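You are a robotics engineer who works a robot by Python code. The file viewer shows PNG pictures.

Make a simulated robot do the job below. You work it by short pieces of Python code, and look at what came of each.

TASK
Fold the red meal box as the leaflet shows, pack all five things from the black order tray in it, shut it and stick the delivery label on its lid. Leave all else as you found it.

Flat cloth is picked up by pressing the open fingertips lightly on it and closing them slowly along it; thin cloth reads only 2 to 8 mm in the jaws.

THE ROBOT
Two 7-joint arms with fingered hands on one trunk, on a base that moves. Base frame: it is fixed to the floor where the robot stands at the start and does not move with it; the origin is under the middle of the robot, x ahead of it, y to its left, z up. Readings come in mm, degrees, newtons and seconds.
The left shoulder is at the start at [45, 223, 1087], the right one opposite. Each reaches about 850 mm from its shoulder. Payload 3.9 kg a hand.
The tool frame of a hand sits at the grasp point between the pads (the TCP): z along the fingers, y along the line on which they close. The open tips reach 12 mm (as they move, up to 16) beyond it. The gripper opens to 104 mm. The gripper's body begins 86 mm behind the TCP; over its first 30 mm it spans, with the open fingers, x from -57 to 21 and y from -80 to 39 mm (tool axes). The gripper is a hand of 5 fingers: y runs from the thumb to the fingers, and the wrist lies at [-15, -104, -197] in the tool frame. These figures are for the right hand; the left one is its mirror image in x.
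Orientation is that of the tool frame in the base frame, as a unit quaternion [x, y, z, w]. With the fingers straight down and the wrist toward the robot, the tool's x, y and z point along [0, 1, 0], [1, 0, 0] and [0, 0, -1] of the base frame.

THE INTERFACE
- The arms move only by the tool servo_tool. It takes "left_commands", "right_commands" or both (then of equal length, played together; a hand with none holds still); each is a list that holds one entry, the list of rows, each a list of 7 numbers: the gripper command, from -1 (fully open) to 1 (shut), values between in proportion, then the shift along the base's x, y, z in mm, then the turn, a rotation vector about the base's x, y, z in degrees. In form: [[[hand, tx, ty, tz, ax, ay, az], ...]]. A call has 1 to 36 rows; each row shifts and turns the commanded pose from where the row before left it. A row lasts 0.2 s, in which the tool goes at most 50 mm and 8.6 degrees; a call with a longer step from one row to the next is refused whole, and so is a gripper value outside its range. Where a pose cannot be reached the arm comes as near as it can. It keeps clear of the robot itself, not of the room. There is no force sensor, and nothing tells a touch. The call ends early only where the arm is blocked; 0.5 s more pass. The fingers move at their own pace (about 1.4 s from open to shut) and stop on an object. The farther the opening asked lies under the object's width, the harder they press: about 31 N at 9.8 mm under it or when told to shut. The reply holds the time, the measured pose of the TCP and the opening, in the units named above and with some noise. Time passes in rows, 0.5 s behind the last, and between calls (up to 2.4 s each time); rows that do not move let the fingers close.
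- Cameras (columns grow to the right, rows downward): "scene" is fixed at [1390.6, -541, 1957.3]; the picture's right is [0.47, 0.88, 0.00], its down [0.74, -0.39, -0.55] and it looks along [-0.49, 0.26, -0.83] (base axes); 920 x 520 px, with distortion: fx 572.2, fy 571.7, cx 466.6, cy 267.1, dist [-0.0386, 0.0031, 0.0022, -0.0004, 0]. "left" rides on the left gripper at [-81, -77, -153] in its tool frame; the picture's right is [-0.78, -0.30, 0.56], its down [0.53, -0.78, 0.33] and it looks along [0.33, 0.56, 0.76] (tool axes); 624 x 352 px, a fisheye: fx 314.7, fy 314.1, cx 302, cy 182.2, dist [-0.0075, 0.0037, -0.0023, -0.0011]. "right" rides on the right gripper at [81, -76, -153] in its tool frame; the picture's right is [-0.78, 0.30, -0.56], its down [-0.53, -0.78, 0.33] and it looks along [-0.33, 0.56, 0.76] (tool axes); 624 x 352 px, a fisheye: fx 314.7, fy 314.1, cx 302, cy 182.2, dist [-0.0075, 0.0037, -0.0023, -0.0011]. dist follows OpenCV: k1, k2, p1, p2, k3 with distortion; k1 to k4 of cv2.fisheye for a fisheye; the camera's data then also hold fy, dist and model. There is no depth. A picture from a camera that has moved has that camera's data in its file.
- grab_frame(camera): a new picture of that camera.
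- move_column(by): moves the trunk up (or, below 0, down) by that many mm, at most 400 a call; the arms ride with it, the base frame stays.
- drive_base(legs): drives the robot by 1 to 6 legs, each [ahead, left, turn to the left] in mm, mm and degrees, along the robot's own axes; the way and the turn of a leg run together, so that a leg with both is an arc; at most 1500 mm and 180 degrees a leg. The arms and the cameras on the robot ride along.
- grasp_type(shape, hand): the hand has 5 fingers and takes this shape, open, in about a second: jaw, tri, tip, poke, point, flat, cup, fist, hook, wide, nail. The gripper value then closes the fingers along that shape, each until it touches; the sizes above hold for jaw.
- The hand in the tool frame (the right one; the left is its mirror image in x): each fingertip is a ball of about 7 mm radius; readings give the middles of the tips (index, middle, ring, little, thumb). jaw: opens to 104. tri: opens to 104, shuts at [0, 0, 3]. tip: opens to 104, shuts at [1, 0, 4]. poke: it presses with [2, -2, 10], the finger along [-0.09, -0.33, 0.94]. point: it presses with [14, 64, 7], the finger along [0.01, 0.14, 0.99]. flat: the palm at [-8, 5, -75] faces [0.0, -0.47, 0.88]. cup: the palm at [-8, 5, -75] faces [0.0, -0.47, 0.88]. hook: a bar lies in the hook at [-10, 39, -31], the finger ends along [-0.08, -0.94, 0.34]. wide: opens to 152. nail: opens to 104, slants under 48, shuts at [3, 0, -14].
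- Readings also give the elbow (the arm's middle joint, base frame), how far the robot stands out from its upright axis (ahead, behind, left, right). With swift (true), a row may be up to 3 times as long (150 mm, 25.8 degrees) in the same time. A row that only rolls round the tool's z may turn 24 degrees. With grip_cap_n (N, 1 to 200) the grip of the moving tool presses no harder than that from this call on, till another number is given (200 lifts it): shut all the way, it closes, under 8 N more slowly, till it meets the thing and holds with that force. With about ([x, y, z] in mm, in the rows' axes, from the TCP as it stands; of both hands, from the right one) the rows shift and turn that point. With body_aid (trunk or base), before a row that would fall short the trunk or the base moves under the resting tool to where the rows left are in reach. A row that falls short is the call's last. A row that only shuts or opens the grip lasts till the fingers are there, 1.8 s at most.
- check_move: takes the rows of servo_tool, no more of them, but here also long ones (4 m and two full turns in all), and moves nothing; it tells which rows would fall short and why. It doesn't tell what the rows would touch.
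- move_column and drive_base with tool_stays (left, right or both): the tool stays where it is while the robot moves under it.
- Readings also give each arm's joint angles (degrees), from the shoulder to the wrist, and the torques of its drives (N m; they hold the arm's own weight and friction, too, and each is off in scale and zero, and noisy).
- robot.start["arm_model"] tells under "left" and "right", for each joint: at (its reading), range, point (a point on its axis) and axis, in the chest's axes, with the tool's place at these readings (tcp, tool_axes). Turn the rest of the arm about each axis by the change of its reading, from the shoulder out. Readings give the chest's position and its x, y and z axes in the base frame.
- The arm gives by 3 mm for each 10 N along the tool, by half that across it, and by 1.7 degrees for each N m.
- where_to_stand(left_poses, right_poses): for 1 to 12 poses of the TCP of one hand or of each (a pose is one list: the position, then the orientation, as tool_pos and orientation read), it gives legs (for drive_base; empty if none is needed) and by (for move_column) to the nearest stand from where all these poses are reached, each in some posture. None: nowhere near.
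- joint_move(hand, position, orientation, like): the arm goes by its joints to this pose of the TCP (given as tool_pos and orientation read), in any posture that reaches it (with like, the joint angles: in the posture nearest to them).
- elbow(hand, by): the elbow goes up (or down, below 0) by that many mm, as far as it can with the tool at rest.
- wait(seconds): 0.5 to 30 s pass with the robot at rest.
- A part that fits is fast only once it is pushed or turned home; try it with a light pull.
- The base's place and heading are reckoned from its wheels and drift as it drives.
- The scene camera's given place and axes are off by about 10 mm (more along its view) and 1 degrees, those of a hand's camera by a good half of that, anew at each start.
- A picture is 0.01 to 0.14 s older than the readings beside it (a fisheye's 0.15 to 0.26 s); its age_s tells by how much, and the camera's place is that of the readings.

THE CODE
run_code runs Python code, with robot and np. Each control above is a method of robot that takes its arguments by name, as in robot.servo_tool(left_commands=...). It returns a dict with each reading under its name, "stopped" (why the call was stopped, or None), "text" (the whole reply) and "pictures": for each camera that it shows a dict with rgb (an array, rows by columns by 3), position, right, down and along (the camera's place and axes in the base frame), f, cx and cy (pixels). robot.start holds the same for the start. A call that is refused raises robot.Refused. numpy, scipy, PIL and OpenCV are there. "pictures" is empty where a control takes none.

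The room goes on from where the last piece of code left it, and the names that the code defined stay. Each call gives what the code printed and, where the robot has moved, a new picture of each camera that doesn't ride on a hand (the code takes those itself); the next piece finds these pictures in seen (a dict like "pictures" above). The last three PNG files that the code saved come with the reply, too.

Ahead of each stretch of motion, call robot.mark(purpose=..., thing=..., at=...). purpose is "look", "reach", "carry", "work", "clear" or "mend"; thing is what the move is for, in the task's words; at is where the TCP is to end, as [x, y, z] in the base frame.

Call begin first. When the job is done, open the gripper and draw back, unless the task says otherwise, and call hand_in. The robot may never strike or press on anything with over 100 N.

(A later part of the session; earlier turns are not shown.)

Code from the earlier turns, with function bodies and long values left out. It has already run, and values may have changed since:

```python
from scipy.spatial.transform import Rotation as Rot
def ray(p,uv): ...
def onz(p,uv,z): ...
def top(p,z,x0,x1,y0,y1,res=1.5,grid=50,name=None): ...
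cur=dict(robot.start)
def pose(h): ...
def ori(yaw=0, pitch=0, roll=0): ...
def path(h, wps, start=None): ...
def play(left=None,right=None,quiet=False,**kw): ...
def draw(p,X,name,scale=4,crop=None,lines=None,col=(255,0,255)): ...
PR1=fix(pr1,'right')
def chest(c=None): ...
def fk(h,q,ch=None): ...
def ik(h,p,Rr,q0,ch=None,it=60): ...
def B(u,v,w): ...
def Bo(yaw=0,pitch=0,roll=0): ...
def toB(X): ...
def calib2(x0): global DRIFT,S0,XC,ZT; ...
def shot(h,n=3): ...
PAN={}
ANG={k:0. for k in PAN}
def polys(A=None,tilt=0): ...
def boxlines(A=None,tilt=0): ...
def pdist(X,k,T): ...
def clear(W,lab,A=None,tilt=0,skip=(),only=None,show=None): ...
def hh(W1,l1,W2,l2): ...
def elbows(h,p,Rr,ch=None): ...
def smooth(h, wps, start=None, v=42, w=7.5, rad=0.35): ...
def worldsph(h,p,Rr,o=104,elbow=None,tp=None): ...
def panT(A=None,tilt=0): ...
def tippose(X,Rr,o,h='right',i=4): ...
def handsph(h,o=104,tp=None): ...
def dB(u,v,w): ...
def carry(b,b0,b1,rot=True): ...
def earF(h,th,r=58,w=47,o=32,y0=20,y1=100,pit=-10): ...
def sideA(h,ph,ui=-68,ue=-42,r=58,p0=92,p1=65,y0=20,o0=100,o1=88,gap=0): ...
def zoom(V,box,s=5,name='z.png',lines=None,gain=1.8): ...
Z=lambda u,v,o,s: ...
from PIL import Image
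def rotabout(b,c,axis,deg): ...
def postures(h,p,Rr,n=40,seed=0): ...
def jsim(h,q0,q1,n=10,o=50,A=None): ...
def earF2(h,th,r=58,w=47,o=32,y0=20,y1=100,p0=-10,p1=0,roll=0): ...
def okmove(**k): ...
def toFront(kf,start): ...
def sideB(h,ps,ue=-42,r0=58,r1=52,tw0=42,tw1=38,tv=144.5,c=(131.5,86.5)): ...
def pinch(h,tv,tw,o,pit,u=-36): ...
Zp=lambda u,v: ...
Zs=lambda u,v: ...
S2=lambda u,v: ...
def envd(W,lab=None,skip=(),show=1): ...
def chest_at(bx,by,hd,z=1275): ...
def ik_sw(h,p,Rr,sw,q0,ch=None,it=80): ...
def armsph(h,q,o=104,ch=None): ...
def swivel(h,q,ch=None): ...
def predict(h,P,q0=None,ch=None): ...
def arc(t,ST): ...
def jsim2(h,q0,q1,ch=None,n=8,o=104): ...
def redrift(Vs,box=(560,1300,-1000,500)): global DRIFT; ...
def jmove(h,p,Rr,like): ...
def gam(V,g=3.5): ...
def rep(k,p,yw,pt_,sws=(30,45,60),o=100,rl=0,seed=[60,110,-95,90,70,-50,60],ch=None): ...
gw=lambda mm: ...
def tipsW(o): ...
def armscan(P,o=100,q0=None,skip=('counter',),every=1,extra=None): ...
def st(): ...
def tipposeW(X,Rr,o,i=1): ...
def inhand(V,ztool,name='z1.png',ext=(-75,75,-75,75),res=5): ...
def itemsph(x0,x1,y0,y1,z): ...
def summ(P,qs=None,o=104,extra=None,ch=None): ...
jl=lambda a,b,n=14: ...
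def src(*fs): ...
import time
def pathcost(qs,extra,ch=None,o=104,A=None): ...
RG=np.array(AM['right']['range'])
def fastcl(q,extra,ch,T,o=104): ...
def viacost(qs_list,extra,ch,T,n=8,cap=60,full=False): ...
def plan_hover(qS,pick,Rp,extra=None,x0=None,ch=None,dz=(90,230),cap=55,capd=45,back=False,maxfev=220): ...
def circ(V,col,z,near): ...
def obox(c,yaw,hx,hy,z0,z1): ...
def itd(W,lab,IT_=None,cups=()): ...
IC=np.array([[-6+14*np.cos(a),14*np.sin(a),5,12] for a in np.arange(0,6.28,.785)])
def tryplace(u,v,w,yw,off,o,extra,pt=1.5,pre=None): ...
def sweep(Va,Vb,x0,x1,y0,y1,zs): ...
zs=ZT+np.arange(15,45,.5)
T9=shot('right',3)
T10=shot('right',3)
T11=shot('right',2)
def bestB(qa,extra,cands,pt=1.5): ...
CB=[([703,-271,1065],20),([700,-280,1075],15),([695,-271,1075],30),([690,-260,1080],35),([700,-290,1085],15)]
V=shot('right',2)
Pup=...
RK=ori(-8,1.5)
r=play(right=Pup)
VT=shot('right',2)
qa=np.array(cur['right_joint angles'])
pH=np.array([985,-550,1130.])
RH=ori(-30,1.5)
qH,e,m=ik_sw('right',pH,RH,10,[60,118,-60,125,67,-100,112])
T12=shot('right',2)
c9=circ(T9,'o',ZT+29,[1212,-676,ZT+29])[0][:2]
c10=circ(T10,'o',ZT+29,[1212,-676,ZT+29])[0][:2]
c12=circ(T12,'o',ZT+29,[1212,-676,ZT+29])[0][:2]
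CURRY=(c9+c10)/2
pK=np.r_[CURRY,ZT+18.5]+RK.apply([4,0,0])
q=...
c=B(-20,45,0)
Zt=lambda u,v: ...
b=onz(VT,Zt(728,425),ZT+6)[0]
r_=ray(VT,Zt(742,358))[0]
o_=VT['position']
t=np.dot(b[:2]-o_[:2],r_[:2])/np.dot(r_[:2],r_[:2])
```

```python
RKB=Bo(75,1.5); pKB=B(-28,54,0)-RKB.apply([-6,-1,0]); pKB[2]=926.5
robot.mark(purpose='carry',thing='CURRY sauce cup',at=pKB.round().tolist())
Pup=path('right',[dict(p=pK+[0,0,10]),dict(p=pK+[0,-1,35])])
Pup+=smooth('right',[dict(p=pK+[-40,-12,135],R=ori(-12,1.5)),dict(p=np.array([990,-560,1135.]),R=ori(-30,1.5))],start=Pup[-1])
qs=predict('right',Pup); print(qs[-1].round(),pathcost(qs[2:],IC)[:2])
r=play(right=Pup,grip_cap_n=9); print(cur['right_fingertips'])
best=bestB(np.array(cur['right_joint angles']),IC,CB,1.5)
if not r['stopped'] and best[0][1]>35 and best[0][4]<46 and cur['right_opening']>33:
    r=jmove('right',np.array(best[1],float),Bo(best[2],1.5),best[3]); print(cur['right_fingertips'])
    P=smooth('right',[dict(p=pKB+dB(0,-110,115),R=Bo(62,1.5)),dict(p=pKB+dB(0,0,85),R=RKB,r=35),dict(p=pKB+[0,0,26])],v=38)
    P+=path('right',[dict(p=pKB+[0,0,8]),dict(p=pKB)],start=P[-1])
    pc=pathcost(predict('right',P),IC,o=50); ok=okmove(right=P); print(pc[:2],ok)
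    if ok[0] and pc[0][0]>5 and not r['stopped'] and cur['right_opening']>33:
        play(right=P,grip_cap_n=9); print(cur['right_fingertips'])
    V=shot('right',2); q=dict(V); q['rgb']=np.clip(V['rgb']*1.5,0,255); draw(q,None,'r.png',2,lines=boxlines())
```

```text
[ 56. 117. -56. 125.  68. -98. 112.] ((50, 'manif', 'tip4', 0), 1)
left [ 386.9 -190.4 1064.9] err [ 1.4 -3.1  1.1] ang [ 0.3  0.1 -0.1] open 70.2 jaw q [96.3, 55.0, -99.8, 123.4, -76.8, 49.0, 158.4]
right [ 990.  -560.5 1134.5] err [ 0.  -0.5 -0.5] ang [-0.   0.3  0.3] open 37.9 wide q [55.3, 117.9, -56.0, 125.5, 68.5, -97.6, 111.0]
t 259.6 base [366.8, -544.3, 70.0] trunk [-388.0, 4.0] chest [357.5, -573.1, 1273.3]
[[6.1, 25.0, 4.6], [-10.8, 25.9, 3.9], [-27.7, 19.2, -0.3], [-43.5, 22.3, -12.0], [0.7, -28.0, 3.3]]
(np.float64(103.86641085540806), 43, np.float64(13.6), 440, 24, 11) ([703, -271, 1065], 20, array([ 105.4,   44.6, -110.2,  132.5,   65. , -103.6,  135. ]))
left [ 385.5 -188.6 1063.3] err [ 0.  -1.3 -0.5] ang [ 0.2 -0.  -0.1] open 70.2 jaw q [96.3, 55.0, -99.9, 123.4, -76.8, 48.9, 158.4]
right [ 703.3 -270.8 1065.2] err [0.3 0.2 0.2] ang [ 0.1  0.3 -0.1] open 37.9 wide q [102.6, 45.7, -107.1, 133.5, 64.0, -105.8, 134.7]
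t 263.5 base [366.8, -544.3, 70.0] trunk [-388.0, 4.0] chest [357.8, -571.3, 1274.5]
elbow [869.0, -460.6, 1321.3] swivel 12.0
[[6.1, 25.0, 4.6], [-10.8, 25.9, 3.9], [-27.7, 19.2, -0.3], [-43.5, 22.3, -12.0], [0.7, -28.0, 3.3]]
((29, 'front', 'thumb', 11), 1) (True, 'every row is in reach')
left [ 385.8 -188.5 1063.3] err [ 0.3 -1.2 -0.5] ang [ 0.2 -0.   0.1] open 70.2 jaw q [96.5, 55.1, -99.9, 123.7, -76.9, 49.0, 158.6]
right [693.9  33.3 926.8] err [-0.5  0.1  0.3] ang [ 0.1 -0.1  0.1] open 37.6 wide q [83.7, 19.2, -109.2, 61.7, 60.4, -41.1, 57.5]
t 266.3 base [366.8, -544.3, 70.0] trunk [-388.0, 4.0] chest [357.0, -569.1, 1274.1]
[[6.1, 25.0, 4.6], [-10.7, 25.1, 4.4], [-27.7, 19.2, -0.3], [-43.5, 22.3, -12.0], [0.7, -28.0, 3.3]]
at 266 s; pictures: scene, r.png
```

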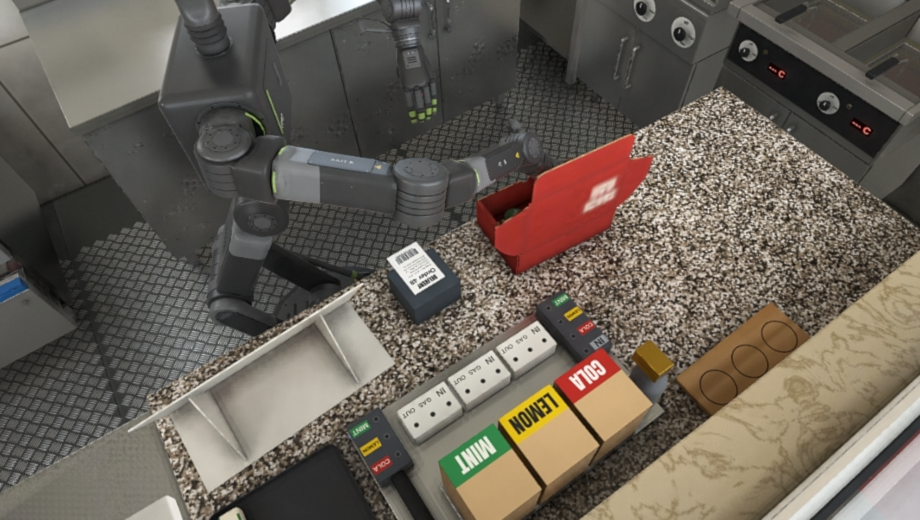

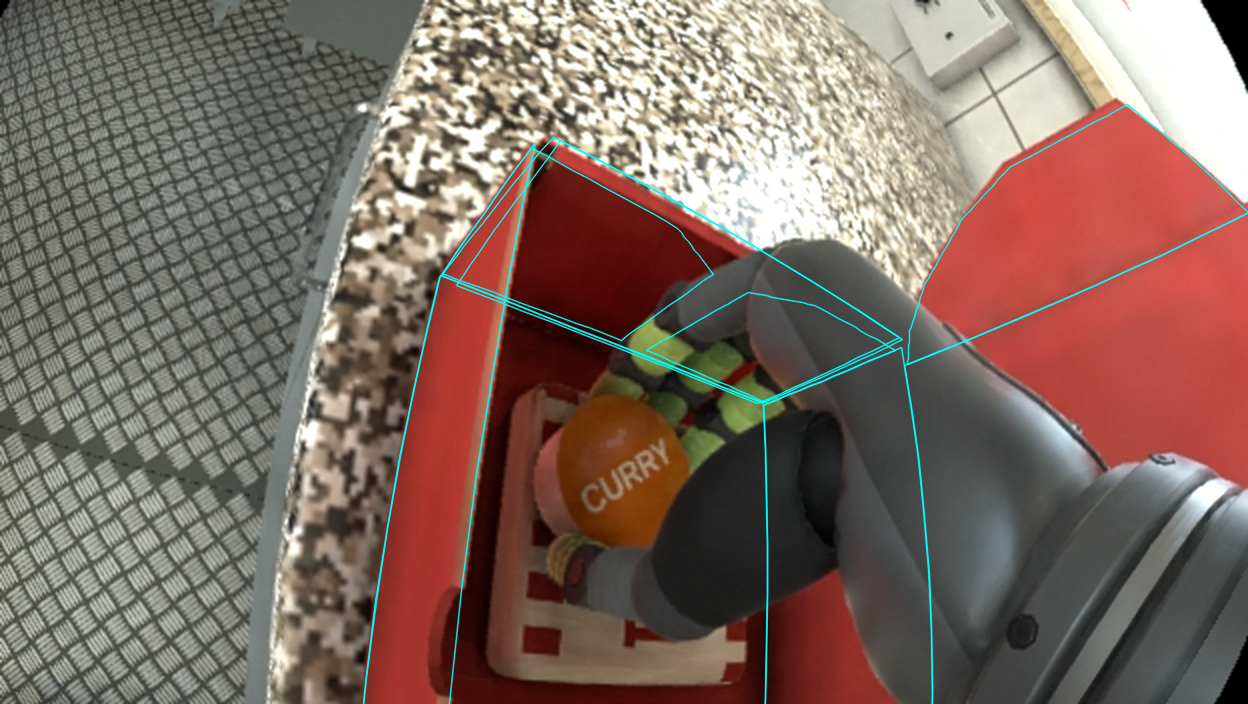

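```python
BRAT=np.array([1090,-863.]); RBr=ori(-86,2); pBr=np.r_[BRAT,ZT+26]+RBr.apply([6,-3,0])
Prel=path('right',[dict(g=gw(58),n=1)])
Pup=path('right',[dict(p=pKB+[0,0,20])],start=Prel[-1])
Pup+=smooth('right',[dict(p=pKB+[0,0,90],r=30),dict(p=pKB+dB(0,-130,120),R=Bo(55,1.5)),dict(p=np.array([700,-271,1068.]),R=Bo(20,1.5),g=gw(62))],start=Pup[-1])
qs=predict('right',Pup); qS=qs[-1]; print(qS.round(),pathcost(qs[2:],None)[:2])
pH=np.array([1011,-660,1128.]); RH=ori(-50,1.5); qH,e,m=ik_sw('right',pH,RH,9,[67,123,-69,119,67,-103,114])
print(qH.round(),viacost([qS,qH],None,chest(),panT(None,0),n=14,full=True)[:6])
P=smooth('right',[dict(p=pBr+[-6,18,125],R=ori(-80,2)),dict(p=pBr+[0,0,56],R=RBr)],start=[pH,RH,gw(62)]); P+=path('right',[dict(p=pBr+[0,0,44])],start=P[-1])
armscan(P+path('right',[dict(p=pBr)],start=P[-1]),66,q0=qH);
```

```text
[ 104.   45. -108.  133.   65. -105.  135.] ((47, 'dustR', 'tip3', 6), 1)
[  69.  125.  -71.  119.   66. -102.  114.] (np.float64(82.10251814653978), 48, np.float64(9.4), 538, 20, 13)
0 [1026, -694, 1110] [69, 126, -76, 115, 65, -99, 115] sw 12.0 d 373 (117, 'leaflet', 'thumb') (419.2, 'wrist', 'dustR')
1 [1040, -728, 1091] [70, 127, -81, 110, 64, -95, 116] sw 14.0 d 396 (117, 'leaflet', 'palm') (441.6, 'wrist', 'dustR')
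2 [1055, -762, 1073] [70, 127, -86, 103, 64, -92, 116] sw 17.0 d 422 (110, 'leaflet', 'fore') (446.7, 'upper', 'dustR')
3 [1070, -796, 1055] [71, 126, -90, 96, 64, -89, 117] sw 19.0 d 451 (95, 'crate', 'f2') (446.7, 'upper', 'dustR')
4 [1084, -829, 1035] [72, 124, -95, 88, 65, -86, 117] sw 22.0 d 482 (58, 'crate', 'f2') (446.7, 'upper', 'dustR')
5 [1092, -849, 1001] [74, 121, -102, 80, 66, -83, 119] sw 26.0 d 507 (28, 'crate', 'f1') (446.8, 'upper', 'dustR')
6 [1096, -860, 961] [77, 117, -111, 74, 69, -78, 122] sw 31.0 d 527 (16, 'crate', 'f1') (446.8, 'upper', 'dustR')
7 [1096, -860, 949] [78, 115, -114, 73, 69, -76, 123] sw 32.0 d 530 (16, 'crate', 'f1') (446.8, 'upper', 'dustR')
8 [1096, -860, 905] [81, 111, -125, 69, 72, -70, 126] sw 40.0 d 542 (16, 'crate', 'f1') (446.8, 'upper', 'dustR')
at 266 s; pictures: none, as the robot has not moved
```

```python
print(pathcost(predict('right',P+path('right',[dict(p=pBr)],start=P[-1]),qH),None,o=66)[:2])
robot.mark(purpose='clear',thing='CURRY sauce cup',at=Pup[-1][0].round().tolist())
r=play(right=Prel); print(cur['right_fingertips'])
if cur['right_opening']>52:
    r=play(right=Pup)
    VT=shot('right',2); VT=shot('right',2); q=dict(VT); q['rgb']=np.clip(VT['rgb']*1.6,0,255); draw(q,None,'r2.png',2,lines=boxlines())
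    c=viacost([np.array(cur['right_joint angles']),qH],None,chest(),panT(None,0),n=14,full=True); print(c[:6])
    if not r['stopped'] and c[1]>40:
        robot.mark(purpose='reach',thing='bratwurst',at=pBr.round().tolist())
        r=jmove('right',pH,RH,qH)
        P=smooth('right',[dict(p=pBr+[-6,18,125],R=ori(-80,2)),dict(p=pBr+[0,0,56],R=RBr,g=gw(62))]); P+=path('right',[dict(p=pBr+[0,0,44])],start=P[-1])
        pc=pathcost(predict('right',P),None,o=66); print(pc[:2])
        if pc[0][0]>30 and not r['stopped']:
            play(right=P); T14=shot('right',2); T14=shot('right',3); draw(T14,None,'r.png',2)
            q=dict(T14); q['rgb']=np.clip(T14['rgb']*1.3,0,255); top(q,ZT+34,980,1220,-940,-780,res=5,grid=20,name='z.png');
```

```text
((35, 'leaflet', 'fore', 8), 2)
left [ 386.  -188.7 1063.2] err [ 0.5 -1.4 -0.6] ang [ 0.2 -0.  -0. ] open 70.2 jaw q [96.4, 55.1, -99.9, 123.7, -76.9, 49.0, 158.6]
right [694.1  33.  926.7] err [-0.3 -0.2  0.2] ang [ 0.1 -0.1  0.1] open 57.3 wide q [83.6, 19.2, -109.2, 61.8, 60.3, -41.1, 57.6]
t 267.8 base [366.8, -544.3, 70.0] trunk [-388.0, 4.0] chest [357.1, -569.3, 1274.1]
[[5.0, 36.7, 4.6], [-10.4, 36.8, 3.8], [-28.0, 36.7, -0.6], [-42.8, 38.4, -12.3], [1.1, -37.2, 3.4]]
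left [ 386.3 -187.8 1063.6] err [ 0.8 -0.5 -0.2] ang [ 0.1  0.1 -0. ] open 70.2 jaw q [96.3, 55.0, -99.9, 123.4, -76.8, 48.9, 158.4]
right [ 701.6 -270.7 1069.3] err [1.6 0.3 1.3] ang [ 0.2  0.4 -0.3] open 60.9 wide q [105.1, 44.9, -108.8, 133.5, 65.6, -104.8, 135.5]
t 270.5 base [366.8, -544.3, 70.0] trunk [-388.0, 4.0] chest [357.7, -570.8, 1273.0]
(np.float64(81.46970359069556), 50, np.float64(9.9), 538, 22, 13)
left [ 387.5 -190.8 1064.8] err [ 2.  -3.5  1. ] ang [ 0.3  0.1 -0.2] open 70.2 jaw q [95.6, 55.0, -99.2, 123.4, -77.1, 49.3, 158.5]
right [1009.9 -659.2 1127.6] err [-1.1  0.8 -0.4] ang [ 0.3  0.  -0. ] open 61.0 wide q [67.9, 124.9, -70.3, 119.7, 66.8, -102.0, 114.3]
t 274.5 base [366.8, -544.3, 70.0] trunk [-388.0, 4.0] chest [358.9, -572.5, 1274.7]
elbow [788.2, -852.1, 1345.9] swivel 10.0
((55, 'leaflet', 'fore', 7), 2)
left [ 386.6 -190.1 1065.2] err [ 1.1 -2.8  1.4] ang [ 0.3  0.1 -0.2] open 70.2 jaw q [95.7, 55.2, -99.1, 123.4, -76.9, 49.3, 158.3]
right [1095.1 -859.2  950.5] err [-0.7  0.4  1.7] ang [ 0.4  0.1 -0.1] open 61.0 wide q [74.9, 115.5, -111.8, 74.2, 70.4, -76.0, 123.6]
t 276.6 base [366.8, -544.3, 70.0] trunk [-388.0, 4.0] chest [357.8, -573.3, 1272.6]
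at 277 s; pictures: scene, r2.png, r.png, z.png
```

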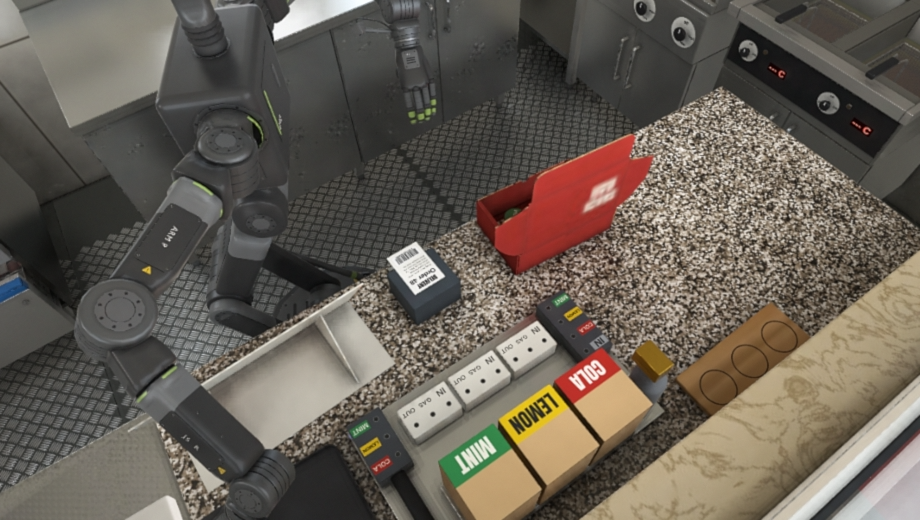

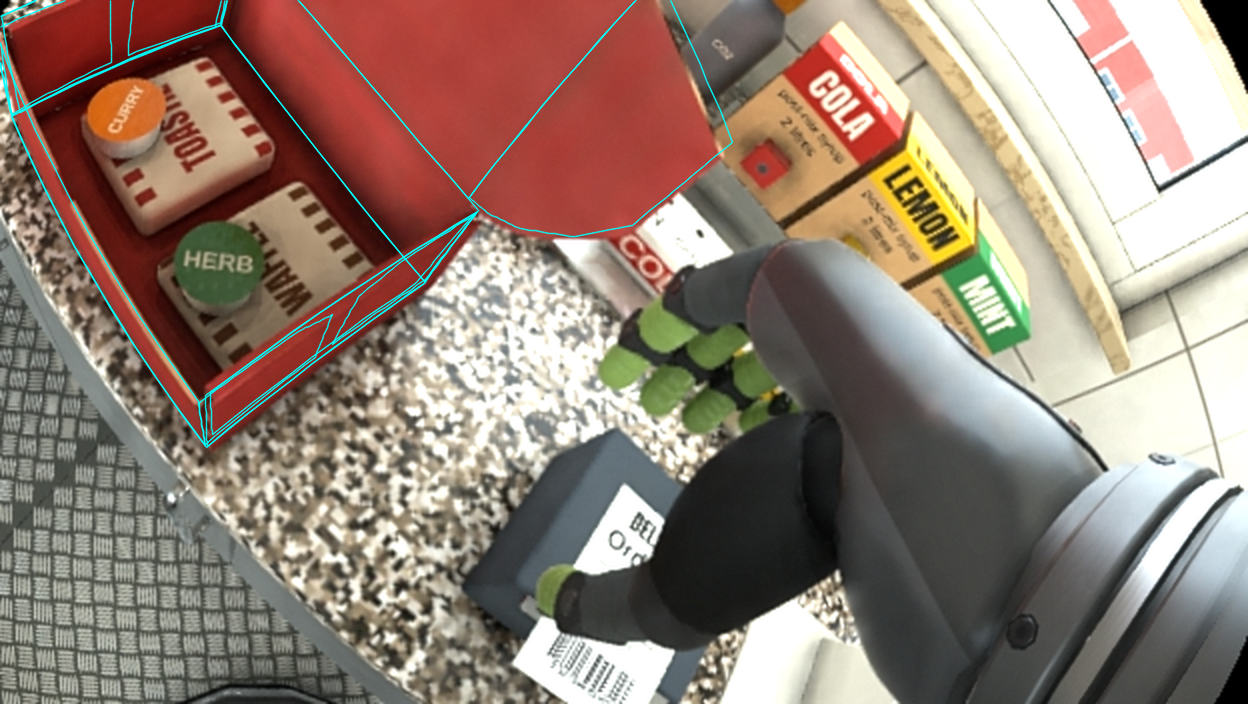

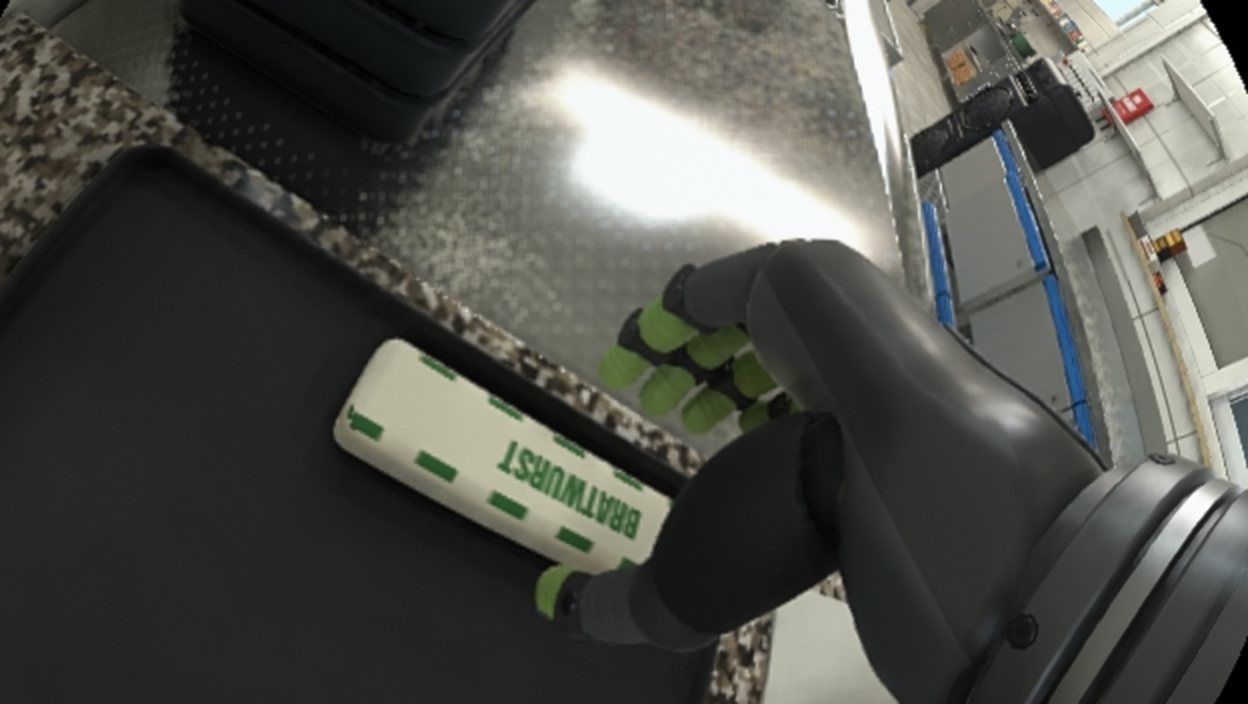

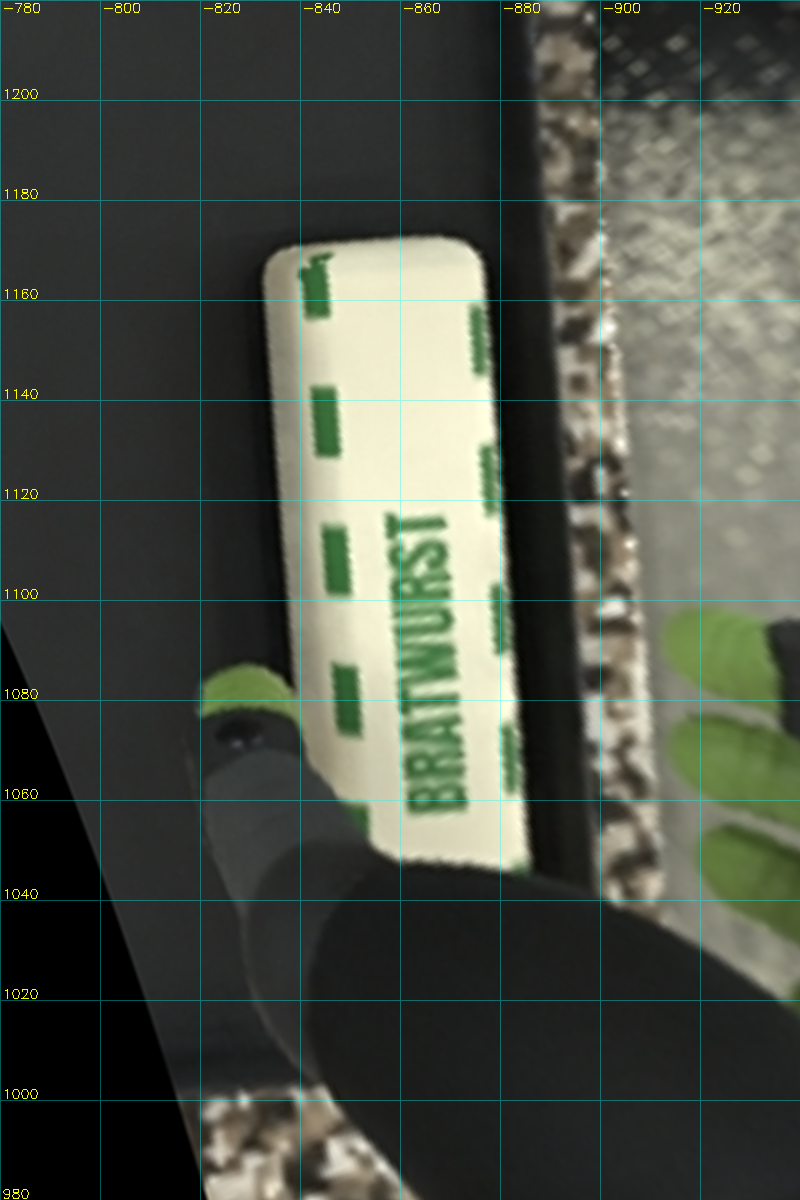

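```python
pBr=np.array([1093.5,-860.5,ZT+24.5])
P=path('right',[dict(p=pBr+[0,0,22]),dict(p=pBr+[0,0,7]),dict(p=pBr)]); P+=path('right',[dict(g=1.)],start=P[-1])
play(right=P,grip_cap_n=14); print(cur['right_fingertips'])
p,Rr=pose('right'); zg=p[2]; print((Rr.apply(cur['right_fingertips'])+p-[0,0,ZT]).round(1))
T15=shot('right',2)
if 28<cur['right_opening']<45:
    robot.mark(purpose='carry',thing='bratwurst',at=B(18,14,55).round().tolist())
    P=path('right',[dict(p=pBr+[0,1,8]),dict(p=pBr+[0,3,24]),dict(p=pBr+[-1,6,42])])
    play(right=P,grip_cap_n=14); print(cur['right_fingertips'])
T16=shot('right',2); T16=shot('right',2)
a=np.concatenate([T15['rgb'][90:352,130:420],T16['rgb'][90:352,130:420]],1); Image.fromarray(np.clip(a*1.3,0,255).astype(np.uint8)).resize((int(580*2.4),int(262*2.4)),Image.LANCZOS).save('z.png')
inhand(T16,-9,'z1.png',ext=(-100,100,-60,60),res=5)
```

```text
left [ 387.  -190.2 1065.1] err [ 1.5 -2.9  1.3] ang [ 0.3  0.1 -0.2] open 70.2 jaw q [95.7, 55.2, -99.1, 123.4, -77.0, 49.3, 158.4]
right [1093.8 -859.7  904.1] err [0.3 0.8 0.6] ang [ 0.4  0.1 -0.1] open 33.3 wide q [77.3, 111.0, -122.8, 70.6, 73.2, -68.7, 127.1]
t 279.6 base [366.8, -544.3, 70.0] trunk [-388.0, 4.0] chest [358.1, -573.3, 1272.6]
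[[5.4, 23.1, 4.1], [-11.4, 23.0, 4.9], [-27.9, 23.1, 0.7], [-42.4, 19.9, -12.3], [0.8, -25.6, 3.6]]
[[1100.8 -882.5   21.7]
 [1084.  -883.5   20.9]
 [1067.5 -884.7   25.1]
 [1052.8 -882.1   38. ]
 [1092.9 -834.2   20.8]]
left [ 387.1 -190.  1065. ] err [ 1.6 -2.7  1.2] ang [ 0.2  0.1 -0. ] open 70.2 jaw q [95.7, 55.2, -99.2, 123.4, -77.0, 49.3, 158.4]
right [1091.9 -855.   945.7] err [-0.6 -0.5  0.2] ang [ 0.4  0.1 -0.1] open 33.5 wide q [73.9, 115.3, -112.3, 75.4, 70.8, -75.4, 125.3]
t 280.8 base [366.8, -544.3, 70.0] trunk [-388.0, 4.0] chest [358.3, -573.4, 1272.6]
[[5.4, 23.1, 4.1], [-11.4, 23.0, 4.9], [-27.9, 23.1, 0.7], [-42.4, 19.9, -12.3], [1.5, -26.3, 3.0]]
at 281 s; pictures: scene, z.png, z1.png
```

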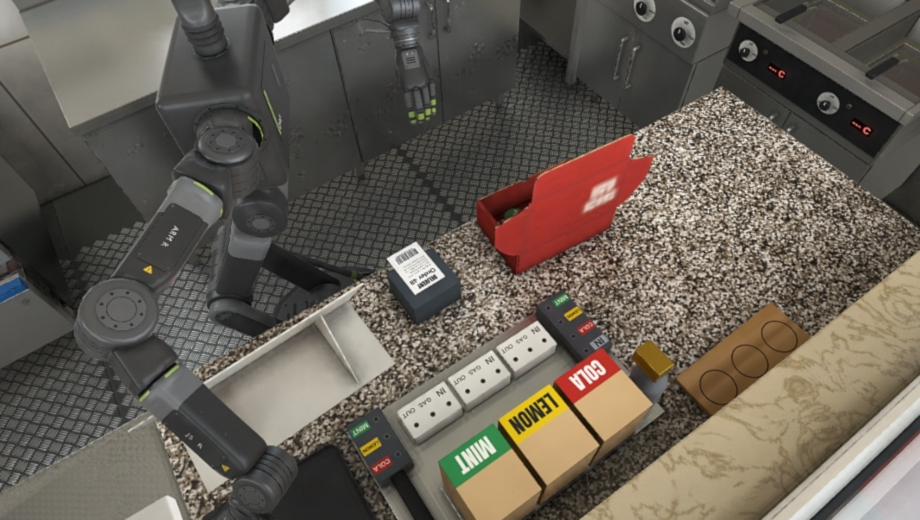

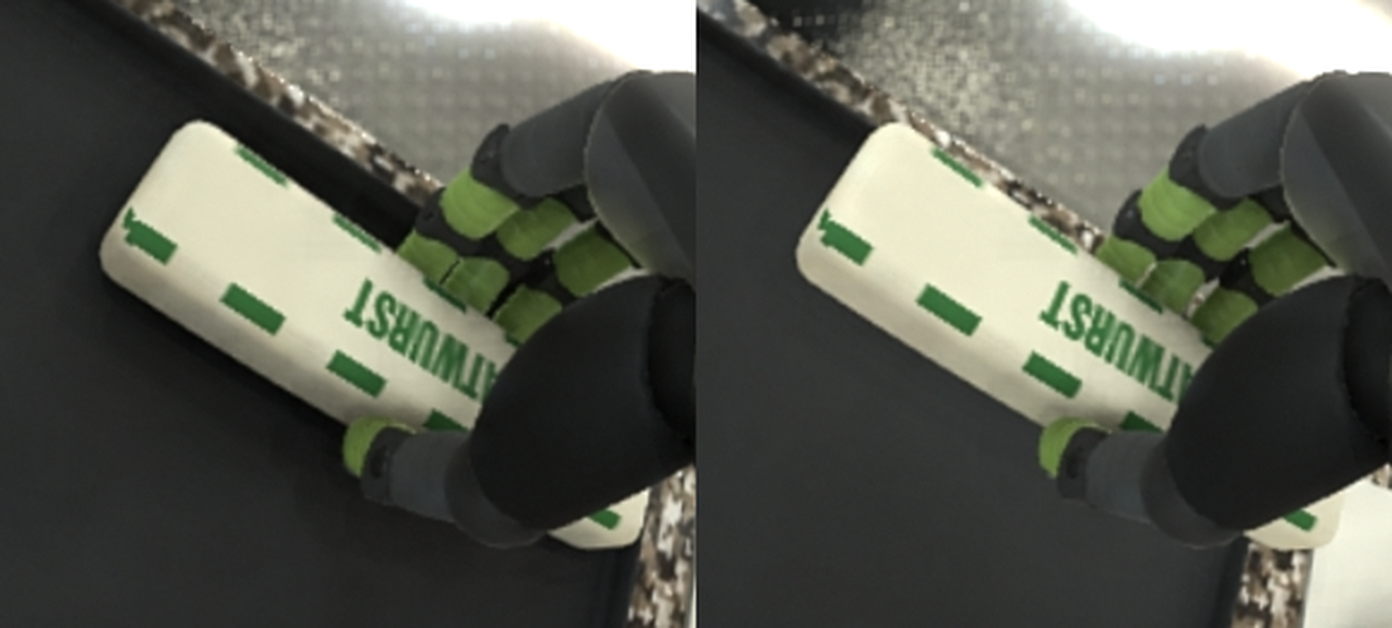

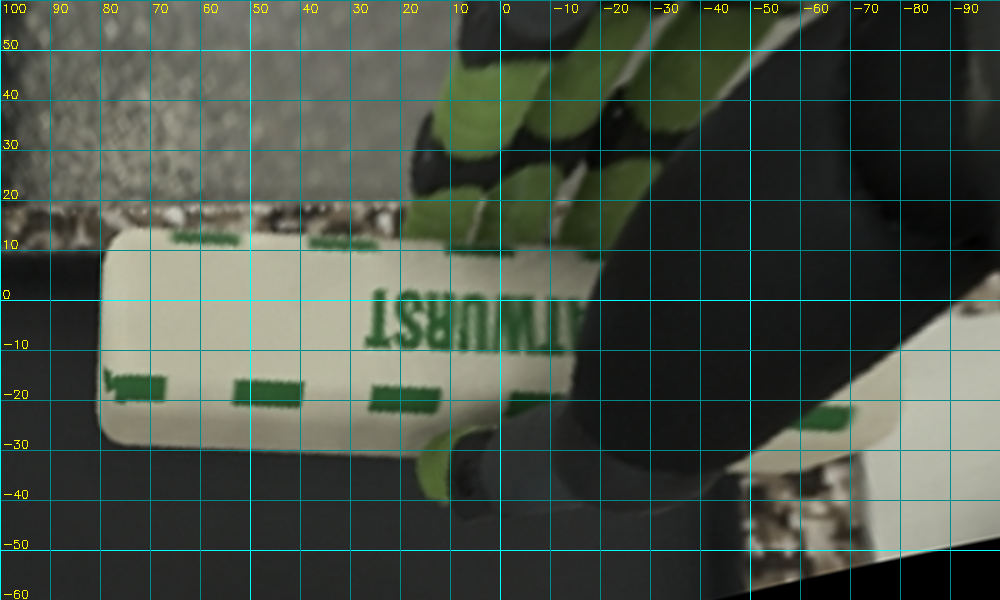

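```python
print(type(PR1), PR1['rgb'].shape if isinstance(PR1,dict) else np.array(PR1).shape)
for k in('back','lid','tuck','dustR','front','sideR','inR'): print(k,{a:(np.round(b,1).tolist() if isinstance(b,np.ndarray) else b) for a,b in PAN[k].items() if a not in('tri','path')})
import glob,os
print(sorted(glob.glob('*.png')))
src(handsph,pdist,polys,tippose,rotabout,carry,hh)
```

```text
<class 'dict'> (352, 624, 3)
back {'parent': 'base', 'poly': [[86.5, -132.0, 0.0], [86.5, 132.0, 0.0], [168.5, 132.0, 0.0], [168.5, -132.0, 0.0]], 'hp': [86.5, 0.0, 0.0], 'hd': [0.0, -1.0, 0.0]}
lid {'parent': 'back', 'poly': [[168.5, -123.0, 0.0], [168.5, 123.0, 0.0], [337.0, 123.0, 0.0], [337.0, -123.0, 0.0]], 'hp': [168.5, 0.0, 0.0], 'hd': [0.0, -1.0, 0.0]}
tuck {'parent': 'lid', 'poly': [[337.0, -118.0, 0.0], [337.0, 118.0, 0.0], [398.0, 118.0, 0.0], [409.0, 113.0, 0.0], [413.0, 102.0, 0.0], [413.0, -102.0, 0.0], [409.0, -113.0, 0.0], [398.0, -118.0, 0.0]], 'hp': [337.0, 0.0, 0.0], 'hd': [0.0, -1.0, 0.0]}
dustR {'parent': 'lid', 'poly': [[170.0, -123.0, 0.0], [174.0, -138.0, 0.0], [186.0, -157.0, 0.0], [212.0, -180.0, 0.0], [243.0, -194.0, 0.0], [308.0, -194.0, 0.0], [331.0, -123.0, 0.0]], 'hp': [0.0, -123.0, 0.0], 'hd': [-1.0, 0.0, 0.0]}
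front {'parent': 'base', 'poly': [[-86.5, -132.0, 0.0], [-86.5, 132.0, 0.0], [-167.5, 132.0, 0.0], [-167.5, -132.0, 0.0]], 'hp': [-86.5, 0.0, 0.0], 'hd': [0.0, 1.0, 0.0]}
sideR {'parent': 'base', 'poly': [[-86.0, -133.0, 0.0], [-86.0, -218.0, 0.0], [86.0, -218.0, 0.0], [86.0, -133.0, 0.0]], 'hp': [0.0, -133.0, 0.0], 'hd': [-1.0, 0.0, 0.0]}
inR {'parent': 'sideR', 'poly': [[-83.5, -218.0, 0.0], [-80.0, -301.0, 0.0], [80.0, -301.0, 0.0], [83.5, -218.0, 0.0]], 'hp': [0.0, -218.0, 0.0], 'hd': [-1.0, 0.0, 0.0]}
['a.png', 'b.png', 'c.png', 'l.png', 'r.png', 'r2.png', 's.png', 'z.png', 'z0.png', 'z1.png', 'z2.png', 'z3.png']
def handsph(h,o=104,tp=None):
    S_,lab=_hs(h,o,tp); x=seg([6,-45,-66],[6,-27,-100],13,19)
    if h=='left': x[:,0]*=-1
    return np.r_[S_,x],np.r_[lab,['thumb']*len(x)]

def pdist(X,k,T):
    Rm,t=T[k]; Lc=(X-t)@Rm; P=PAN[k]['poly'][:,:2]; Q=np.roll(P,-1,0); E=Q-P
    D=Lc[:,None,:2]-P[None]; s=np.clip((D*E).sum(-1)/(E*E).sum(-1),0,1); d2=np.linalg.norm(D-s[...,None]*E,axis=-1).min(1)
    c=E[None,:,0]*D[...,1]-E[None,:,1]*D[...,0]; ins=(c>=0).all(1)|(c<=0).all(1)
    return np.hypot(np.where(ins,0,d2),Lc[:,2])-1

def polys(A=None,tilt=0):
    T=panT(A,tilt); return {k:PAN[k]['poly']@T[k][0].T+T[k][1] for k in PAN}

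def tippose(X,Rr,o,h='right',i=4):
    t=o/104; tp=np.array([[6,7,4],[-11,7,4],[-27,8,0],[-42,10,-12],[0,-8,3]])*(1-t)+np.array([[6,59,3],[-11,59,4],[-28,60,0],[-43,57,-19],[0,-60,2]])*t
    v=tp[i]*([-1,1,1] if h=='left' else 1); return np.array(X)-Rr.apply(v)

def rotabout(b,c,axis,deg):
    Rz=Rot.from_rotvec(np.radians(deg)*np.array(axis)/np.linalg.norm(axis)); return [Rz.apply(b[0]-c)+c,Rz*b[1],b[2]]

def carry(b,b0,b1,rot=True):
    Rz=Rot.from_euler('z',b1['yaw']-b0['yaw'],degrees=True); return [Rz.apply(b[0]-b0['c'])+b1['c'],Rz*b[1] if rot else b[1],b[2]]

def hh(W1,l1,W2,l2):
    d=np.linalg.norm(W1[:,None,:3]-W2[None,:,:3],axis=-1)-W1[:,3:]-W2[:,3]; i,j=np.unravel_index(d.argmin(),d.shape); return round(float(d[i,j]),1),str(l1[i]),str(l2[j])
at 281 s; pictures: none, as the robot has not moved
```

```python
q=dict(PR1); q['rgb']=np.clip(PR1['rgb']*1.1,0,255); draw(q,None,'z.png',2.2)
for n in('a.png','b.png','c.png','z0.png','z2.png','z3.png'): print(n,Image.open(n).size,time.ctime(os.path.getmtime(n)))
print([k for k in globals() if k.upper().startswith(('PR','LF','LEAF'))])
```

```text
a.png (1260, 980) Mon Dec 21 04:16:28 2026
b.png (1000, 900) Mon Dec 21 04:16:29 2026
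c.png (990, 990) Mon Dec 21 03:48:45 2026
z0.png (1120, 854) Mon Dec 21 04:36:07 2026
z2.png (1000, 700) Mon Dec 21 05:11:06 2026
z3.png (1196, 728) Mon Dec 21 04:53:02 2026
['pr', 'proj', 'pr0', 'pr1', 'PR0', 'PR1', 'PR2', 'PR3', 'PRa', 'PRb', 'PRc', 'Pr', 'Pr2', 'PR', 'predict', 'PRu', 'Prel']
at 281 s; pictures: z.png
```

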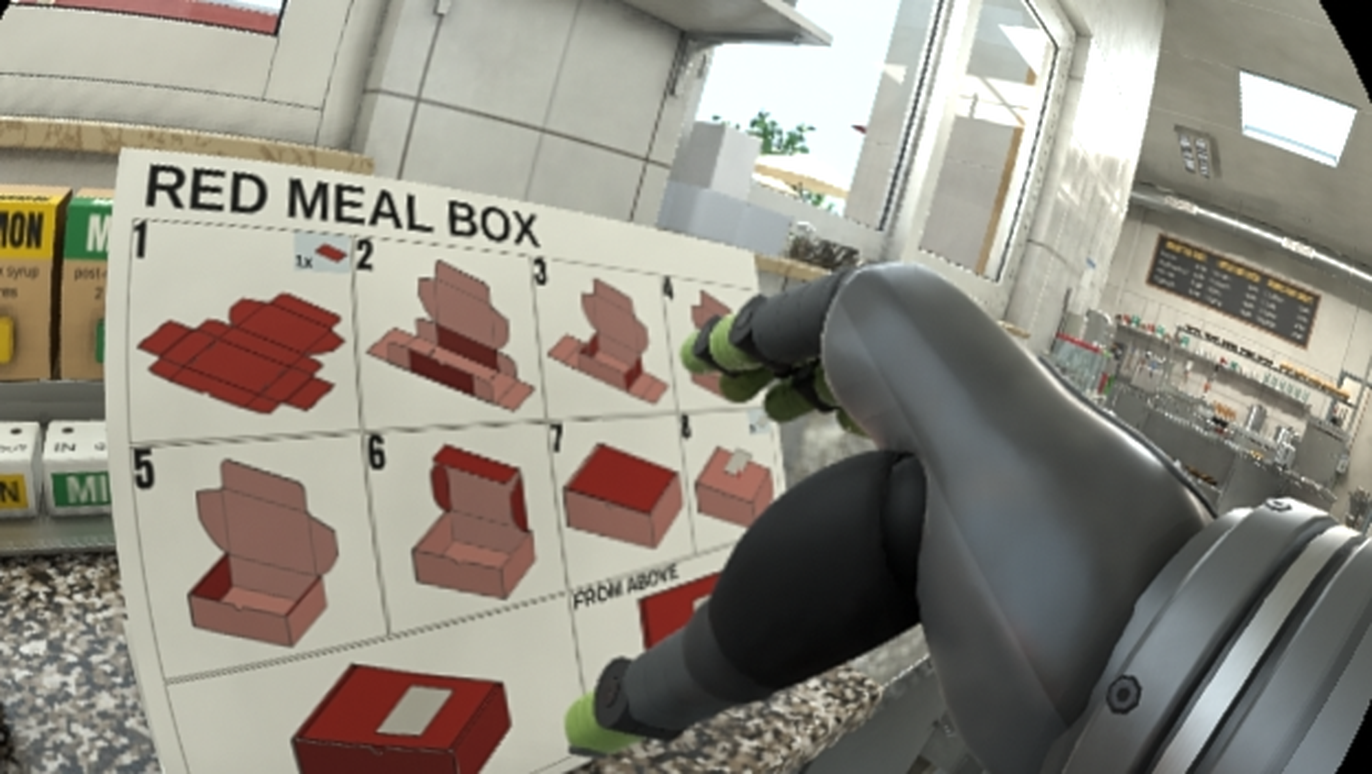

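```python
def flappose(h,th,lid,s=33,hh_=134,T=18,L=6,g=1.,dn=0,up=0):
    k='dustR' if h=='right' else 'dustL'; sg=-1 if h=='right' else 1; A={k:th,'lid':lid}
    Rm,t=panT(A)[k]; e_h=Rm@[1,0,0]; e_s=Rm@[0,sg,0]; n=-Rm@[0,0,1]
    c,s_=np.cos(np.radians(L)),np.sin(np.radians(L)); d=-e_h*c-e_s*s_
    z=d*np.cos(np.radians(T))-n*np.sin(np.radians(T)); y=n*np.cos(np.radians(T))+d*np.sin(np.radians(T)); M=np.c_[np.cross(y,z),y,z]
    X=Rm@[168.5+hh_,sg*(123+s),0]+t+n*dn-d*up
    return [X-M@[0,0,3.5],Rot.from_matrix(M),g]
def flapseq(h,lid0=None,thm=97,lidm=54,**kw):
    lid0=ANG['lid'] if lid0 is None else lid0
    return [(th,lid0) for th in np.linspace(0,thm,7)]+[(thm,l) for l in np.linspace(lid0,lidm,6)[1:]]
for bx in(200,240,280):
  chs=chest_at(bx,-35,1.0,1274)
  for h in('right',):
    for sw in(-10,10,30):
        seq=flapseq(h); P=[flappose(h,*a) for a in seq]
        q0,e,m=ik_sw(h,P[0][0],P[0][1],sw,[110,30,-90,50,85,-90,90],chs)
        if q0 is None: print(bx,'far',e); continue
        qs=[q0]
        for b in P[1:]: qs.append(ik(h,b[0],b[1],qs[-1],chs,it=15)[0])
        err=max(np.linalg.norm(fk(h,q,chs)[0]-b[0]) for q,b in zip(qs,P))
        print(bx,sw,[qs[i].round().astype(int).tolist() for i in(0,3,6,11)],'mg',round(min(np.minimum(q-RG[:,0],RG[:,1]-q).min() for q in qs)),'err',round(err,1),'d',[round(elbows(h,P[i][0],P[i][1],chs)[1]) for i in(0,3,6,11)])
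for th,l in flapseq('right'):
    A={'dustR':th,'dustL':th,'lid':l}; b=flappose('right',th,l); bl=flappose('left',th,l); W,lab=worldsph('right',b[0],b[1],4); W2,l2=worldsph('left',bl[0],bl[1],4)
    print(round(th),round(l),toB(b[0]).round(),clear(W,lab,A,only=['lid','tuck','sideR','front'],show=2),clear(W,lab,A,only=['dustR'],show=3,skip=['tip0','tip1','tip2','tip4']),hh(W,lab,W2,l2))
```

```text
200 -10 [[90, 18, -79, 44, 81, -82, 27], [92, 20, -84, 60, 72, -93, 88], [92, 9, -85, 49, 73, -109, 135], [48, 29, -73, 118, -4, -108, 172]] mg 0 err 0.7 d [600, 565, 589, 358]
200 10 [[98, 18, -100, 44, 99, -74, 27], [104, 19, -109, 60, 92, -81, 90], [104, 7, -112, 49, 98, -97, 136], [48, 29, -73, 118, -4, -108, 172]] mg 0 err 4.9 d [600, 565, 589, 358]
200 30 [[105, 15, -121, 44, 119, -67, 25], [115, 12, -135, 60, 115, -68, 87], [113, 0, -140, 49, 125, -85, 131], [49, 29, -74, 118, -4, -108, 172]] mg 0 err 16.5 d [600, 565, 589, 358]
240 -10 [[89, 26, -79, 62, 80, -84, 37], [91, 26, -83, 75, 72, -97, 96], [91, 15, -82, 66, 74, -113, 144], [45, 29, -74, 125, -8, -113, 172]] mg 0 err 9.3 d [560, 526, 551, 327]
240 10 [[100, 26, -101, 62, 96, -73, 38], [106, 25, -109, 75, 90, -82, 98], [106, 14, -110, 66, 98, -97, 145], [45, 29, -74, 125, -8, -113, 172]] mg 0 err 9.2 d [560, 526, 551, 327]
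240 30 [[110, 22, -122, 63, 115, -63, 34], [120, 17, -135, 75, 112, -66, 95], [119, 4, -140, 66, 125, -80, 139], [45, 29, -74, 125, -8, -113, 172]] mg 0 err 23.2 d [560, 526, 551, 327]
280 -10 [[88, 32, -78, 76, 79, -85, 45], [90, 31, -81, 87, 72, -100, 102], [90, 20, -81, 79, 77, -115, 153], [40, 29, -74, 131, -14, -115, 170]] mg 0 err 37.2 d [520, 486, 513, 298]
280 10 [[102, 32, -101, 76, 94, -73, 46], [108, 29, -108, 87, 89, -83, 105], [107, 18, -109, 79, 98, -97, 153], [40, 29, -74, 131, -14, -115, 170]] mg 0 err 37.2 d [520, 486, 513, 298]
280 30 [[114, 28, -124, 76, 111, -60, 43], [124, 20, -135, 87, 109, -65, 102], [124, 7, -139, 79, 123, -78, 146], [40, 29, -75, 131, -13, -115, 171]] mg 0 err 56.7 d [520, 486, 513, 298]
0 -2 [  99. -156.  220.] [(20.0, 'tip0', 'lid'), (21.6, 'f0', 'lid')] [(1.8, 'thumb', 'dustR'), (5.4, 'f0', 'dustR'), (5.6, 'f1', 'dustR')] (143.1, 'cam', 'cam')
16 -2 [  90. -155.  221.] [(20.0, 'tip0', 'lid'), (21.6, 'f0', 'lid')] [(1.8, 'thumb', 'dustR'), (5.4, 'f0', 'dustR'), (5.6, 'f1', 'dustR')] (130.8, 'cam', 'cam')
32 -2 [  81. -152.  222.] [(20.0, 'tip0', 'lid'), (21.6, 'f0', 'lid')] [(1.8, 'thumb', 'dustR'), (5.4, 'f0', 'dustR'), (5.6, 'f1', 'dustR')] (124.5, 'cam', 'cam')
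48 -2 [  74. -146.  222.] [(20.0, 'tip0', 'lid'), (21.6, 'f0', 'lid')] [(1.8, 'thumb', 'dustR'), (5.4, 'f0', 'dustR'), (5.6, 'f1', 'dustR')] (124.8, 'cam', 'cam')
65 -2 [  69. -138.  222.] [(20.0, 'tip0', 'lid'), (21.5, 'thumb', 'tuck')] [(1.8, 'thumb', 'dustR'), (5.4, 'f0', 'dustR'), (5.6, 'f1', 'dustR')] (131.7, 'cam', 'cam')
81 -2 [  66. -129.  223.] [(20.0, 'tip0', 'lid'), (20.2, 'thumb', 'tuck')] [(1.8, 'thumb', 'dustR'), (5.4, 'f0', 'dustR'), (5.6, 'f1', 'dustR')] (111.7, 'wrist', 'wrist')
97 -2 [  65. -120.  223.] [(18.5, 'thumb', 'tuck'), (20.0, 'tip0', 'lid')] [(1.8, 'thumb', 'dustR'), (5.4, 'f0', 'dustR'), (5.6, 'f1', 'dustR')] (71.3, 'wrist', 'wrist')
97 9 [  39. -120.  215.] [(18.5, 'thumb', 'tuck'), (20.0, 'tip0', 'lid')] [(1.8, 'thumb', 'dustR'), (5.4, 'f0', 'dustR'), (5.6, 'f1', 'dustR')] (71.3, 'wrist', 'wrist')
97 21 [  14. -120.  203.] [(18.5, 'thumb', 'tuck'), (20.0, 'tip0', 'lid')] [(1.8, 'thumb', 'dustR'), (5.4, 'f0', 'dustR'), (5.6, 'f1', 'dustR')] (71.3, 'wrist', 'wrist')
97 32 [  -8. -120.  186.] [(18.5, 'thumb', 'tuck'), (20.0, 'tip0', 'lid')] [(1.8, 'thumb', 'dustR'), (5.4, 'f0', 'dustR'), (5.6, 'f1', 'dustR')] (71.3, 'wrist', 'wrist')
97 43 [ -26. -120.  166.] [(18.5, 'thumb', 'tuck'), (20.0, 'tip0', 'lid')] [(1.8, 'thumb', 'dustR'), (5.4, 'f0', 'dustR'), (5.6, 'f1', 'dustR')] (71.3, 'wrist', 'wrist')
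97 54 [ -39. -120.  142.] [(14.9, 'tip3', 'sideR'), (15.8, 'f3', 'sideR')] [(1.8, 'thumb', 'dustR'), (5.4, 'f0', 'dustR'), (5.6, 'f1', 'dustR')] (71.3, 'wrist', 'wrist')
at 281 s; pictures: none, as the robot has not moved
```

```python
for bx,zc in((200,1274),(200,1150),(160,1274),(230,1150)):
  chs=chest_at(bx,-35,1.0,zc)
  for T_,L_ in((18,6),(28,6),(28,-8),(38,0)):
    out=[]
    for sw in(-30,-10,10,30,50):
        b=flappose('right',97,52,T=T_,L=L_); q,e,m=ik_sw('right',b[0],b[1],sw,[60,29,-80,118,20,-100,160],chs)
        out.append((sw,q.round().astype(int)[[0,2,4,5,6]].tolist(),round(m)) if q is not None else None)
    print(bx,zc,T_,L_,out)
```

```text
200 1274 18 6 [(-30, [48, -70, -2, -109, 169], 3), (-10, [66, -91, 13, -107, 187], -15), (10, [85, -111, 26, -101, 205], -33), (30, [100, -129, 37, -92, 220], -48), (50, [112, -143, 45, -80, 233], -61)]
200 1274 28 6 [(-30, [43, -66, -1, -96, 167], 5), (-10, [64, -88, 9, -94, 185], -13), (10, [84, -112, 19, -90, 202], -30), (30, [101, -131, 26, -83, 219], -47), (50, [113, -146, 31, -74, 235], -63)]
200 1274 28 -8 [(-30, [49, -61, 20, -100, 162], 10), (-10, [69, -84, 30, -93, 178], -6), (10, [89, -108, 39, -82, 193], -21), (30, [107, -129, 45, -70, 206], -34), (50, [119, -145, 48, -58, 220], -48)]
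200 1274 38 0 [(-30, [40, -57, 12, -83, 161], 11), (-10, [62, -83, 17, -79, 178], -6), (10, [85, -110, 21, -73, 196], -24), (30, [104, -133, 23, -66, 214], -42), (50, [116, -149, 23, -59, 233], -61)]
200 1150 18 6 [(-30, [61, -61, 10, -122, 162], -7), (-10, [79, -81, 28, -116, 181], -9), (10, [99, -101, 42, -106, 197], -25), (30, [116, -120, 53, -92, 210], -38), (50, [131, -135, 60, -77, 220], -48)]
200 1150 28 6 [(-30, [58, -58, 15, -110, 161], 5), (-10, [78, -79, 28, -104, 179], -7), (10, [100, -103, 38, -93, 195], -23), (30, [119, -124, 45, -81, 209], -37), (50, [133, -140, 48, -68, 222], -50)]
200 1150 28 -8 [(-30, [65, -54, 35, -114, 160], 1), (-10, [83, -76, 48, -102, 174], -2), (10, [104, -100, 58, -88, 185], -13), (30, [124, -122, 65, -72, 194], -22), (50, [138, -140, 70, -55, 202], -30)]
200 1150 38 0 [(-30, [57, -52, 29, -99, 159], 13), (-10, [78, -76, 38, -88, 174], -2), (10, [103, -104, 43, -76, 188], -16), (30, [124, -128, 46, -63, 202], -30), (50, [138, -146, 44, -50, 218], -46)]
160 1274 18 6 [(-30, [49, -68, -1, -103, 167], 5), (-10, [67, -89, 13, -101, 184], -12), (10, [85, -109, 26, -95, 200], -28), (30, [100, -128, 37, -86, 214], -42), (50, [111, -143, 45, -75, 227], -55)]
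160 1274 28 6 [(-30, [46, -64, 2, -90, 164], 8), (-10, [65, -86, 11, -88, 182], -10), (10, [84, -110, 20, -84, 199], -27), (30, [100, -130, 27, -77, 215], -43), (50, [112, -146, 32, -68, 231], -59)]
160 1274 28 -8 [(-30, [52, -60, 21, -95, 158], 14), (-10, [70, -83, 32, -88, 174], -2), (10, [89, -106, 40, -78, 187], -15), (30, [106, -128, 47, -66, 200], -28), (50, [118, -144, 51, -53, 213], -41)]
160 1274 38 0 [(-30, [44, -57, 14, -79, 158], 14), (-10, [63, -82, 20, -74, 175], -3), (10, [85, -108, 24, -67, 192], -20), (30, [103, -131, 26, -60, 210], -38), (50, [115, -148, 25, -52, 229], -57)]
230 1150 18 6 [(-30, [60, -62, 10, -128, 163], -13), (-10, [79, -81, 29, -121, 185], -13), (10, [99, -101, 44, -110, 201], -29), (30, [117, -119, 54, -96, 214], -42), (50, [132, -134, 61, -80, 224], -52)]
230 1150 28 6 [(-30, [57, -58, 15, -115, 163], 0), (-10, [77, -79, 28, -108, 182], -10), (10, [100, -103, 38, -98, 198], -26), (30, [119, -123, 45, -85, 213], -41), (50, [134, -139, 49, -71, 226], -54)]
230 1150 28 -8 [(-30, [64, -54, 36, -118, 163], -3), (-10, [83, -75, 49, -106, 178], -6), (10, [105, -100, 58, -91, 189], -17), (30, [125, -122, 65, -74, 198], -26), (50, [140, -139, 69, -57, 206], -34)]
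230 1150 38 0 [(-30, [56, -51, 29, -103, 161], 10), (-10, [77, -76, 37, -92, 177], -5), (10, [103, -104, 43, -80, 192], -20), (30, [125, -128, 45, -67, 206], -34), (50, [139, -145, 43, -54, 222], -50)]
at 281 s; pictures: none, as the robot has not moved
```

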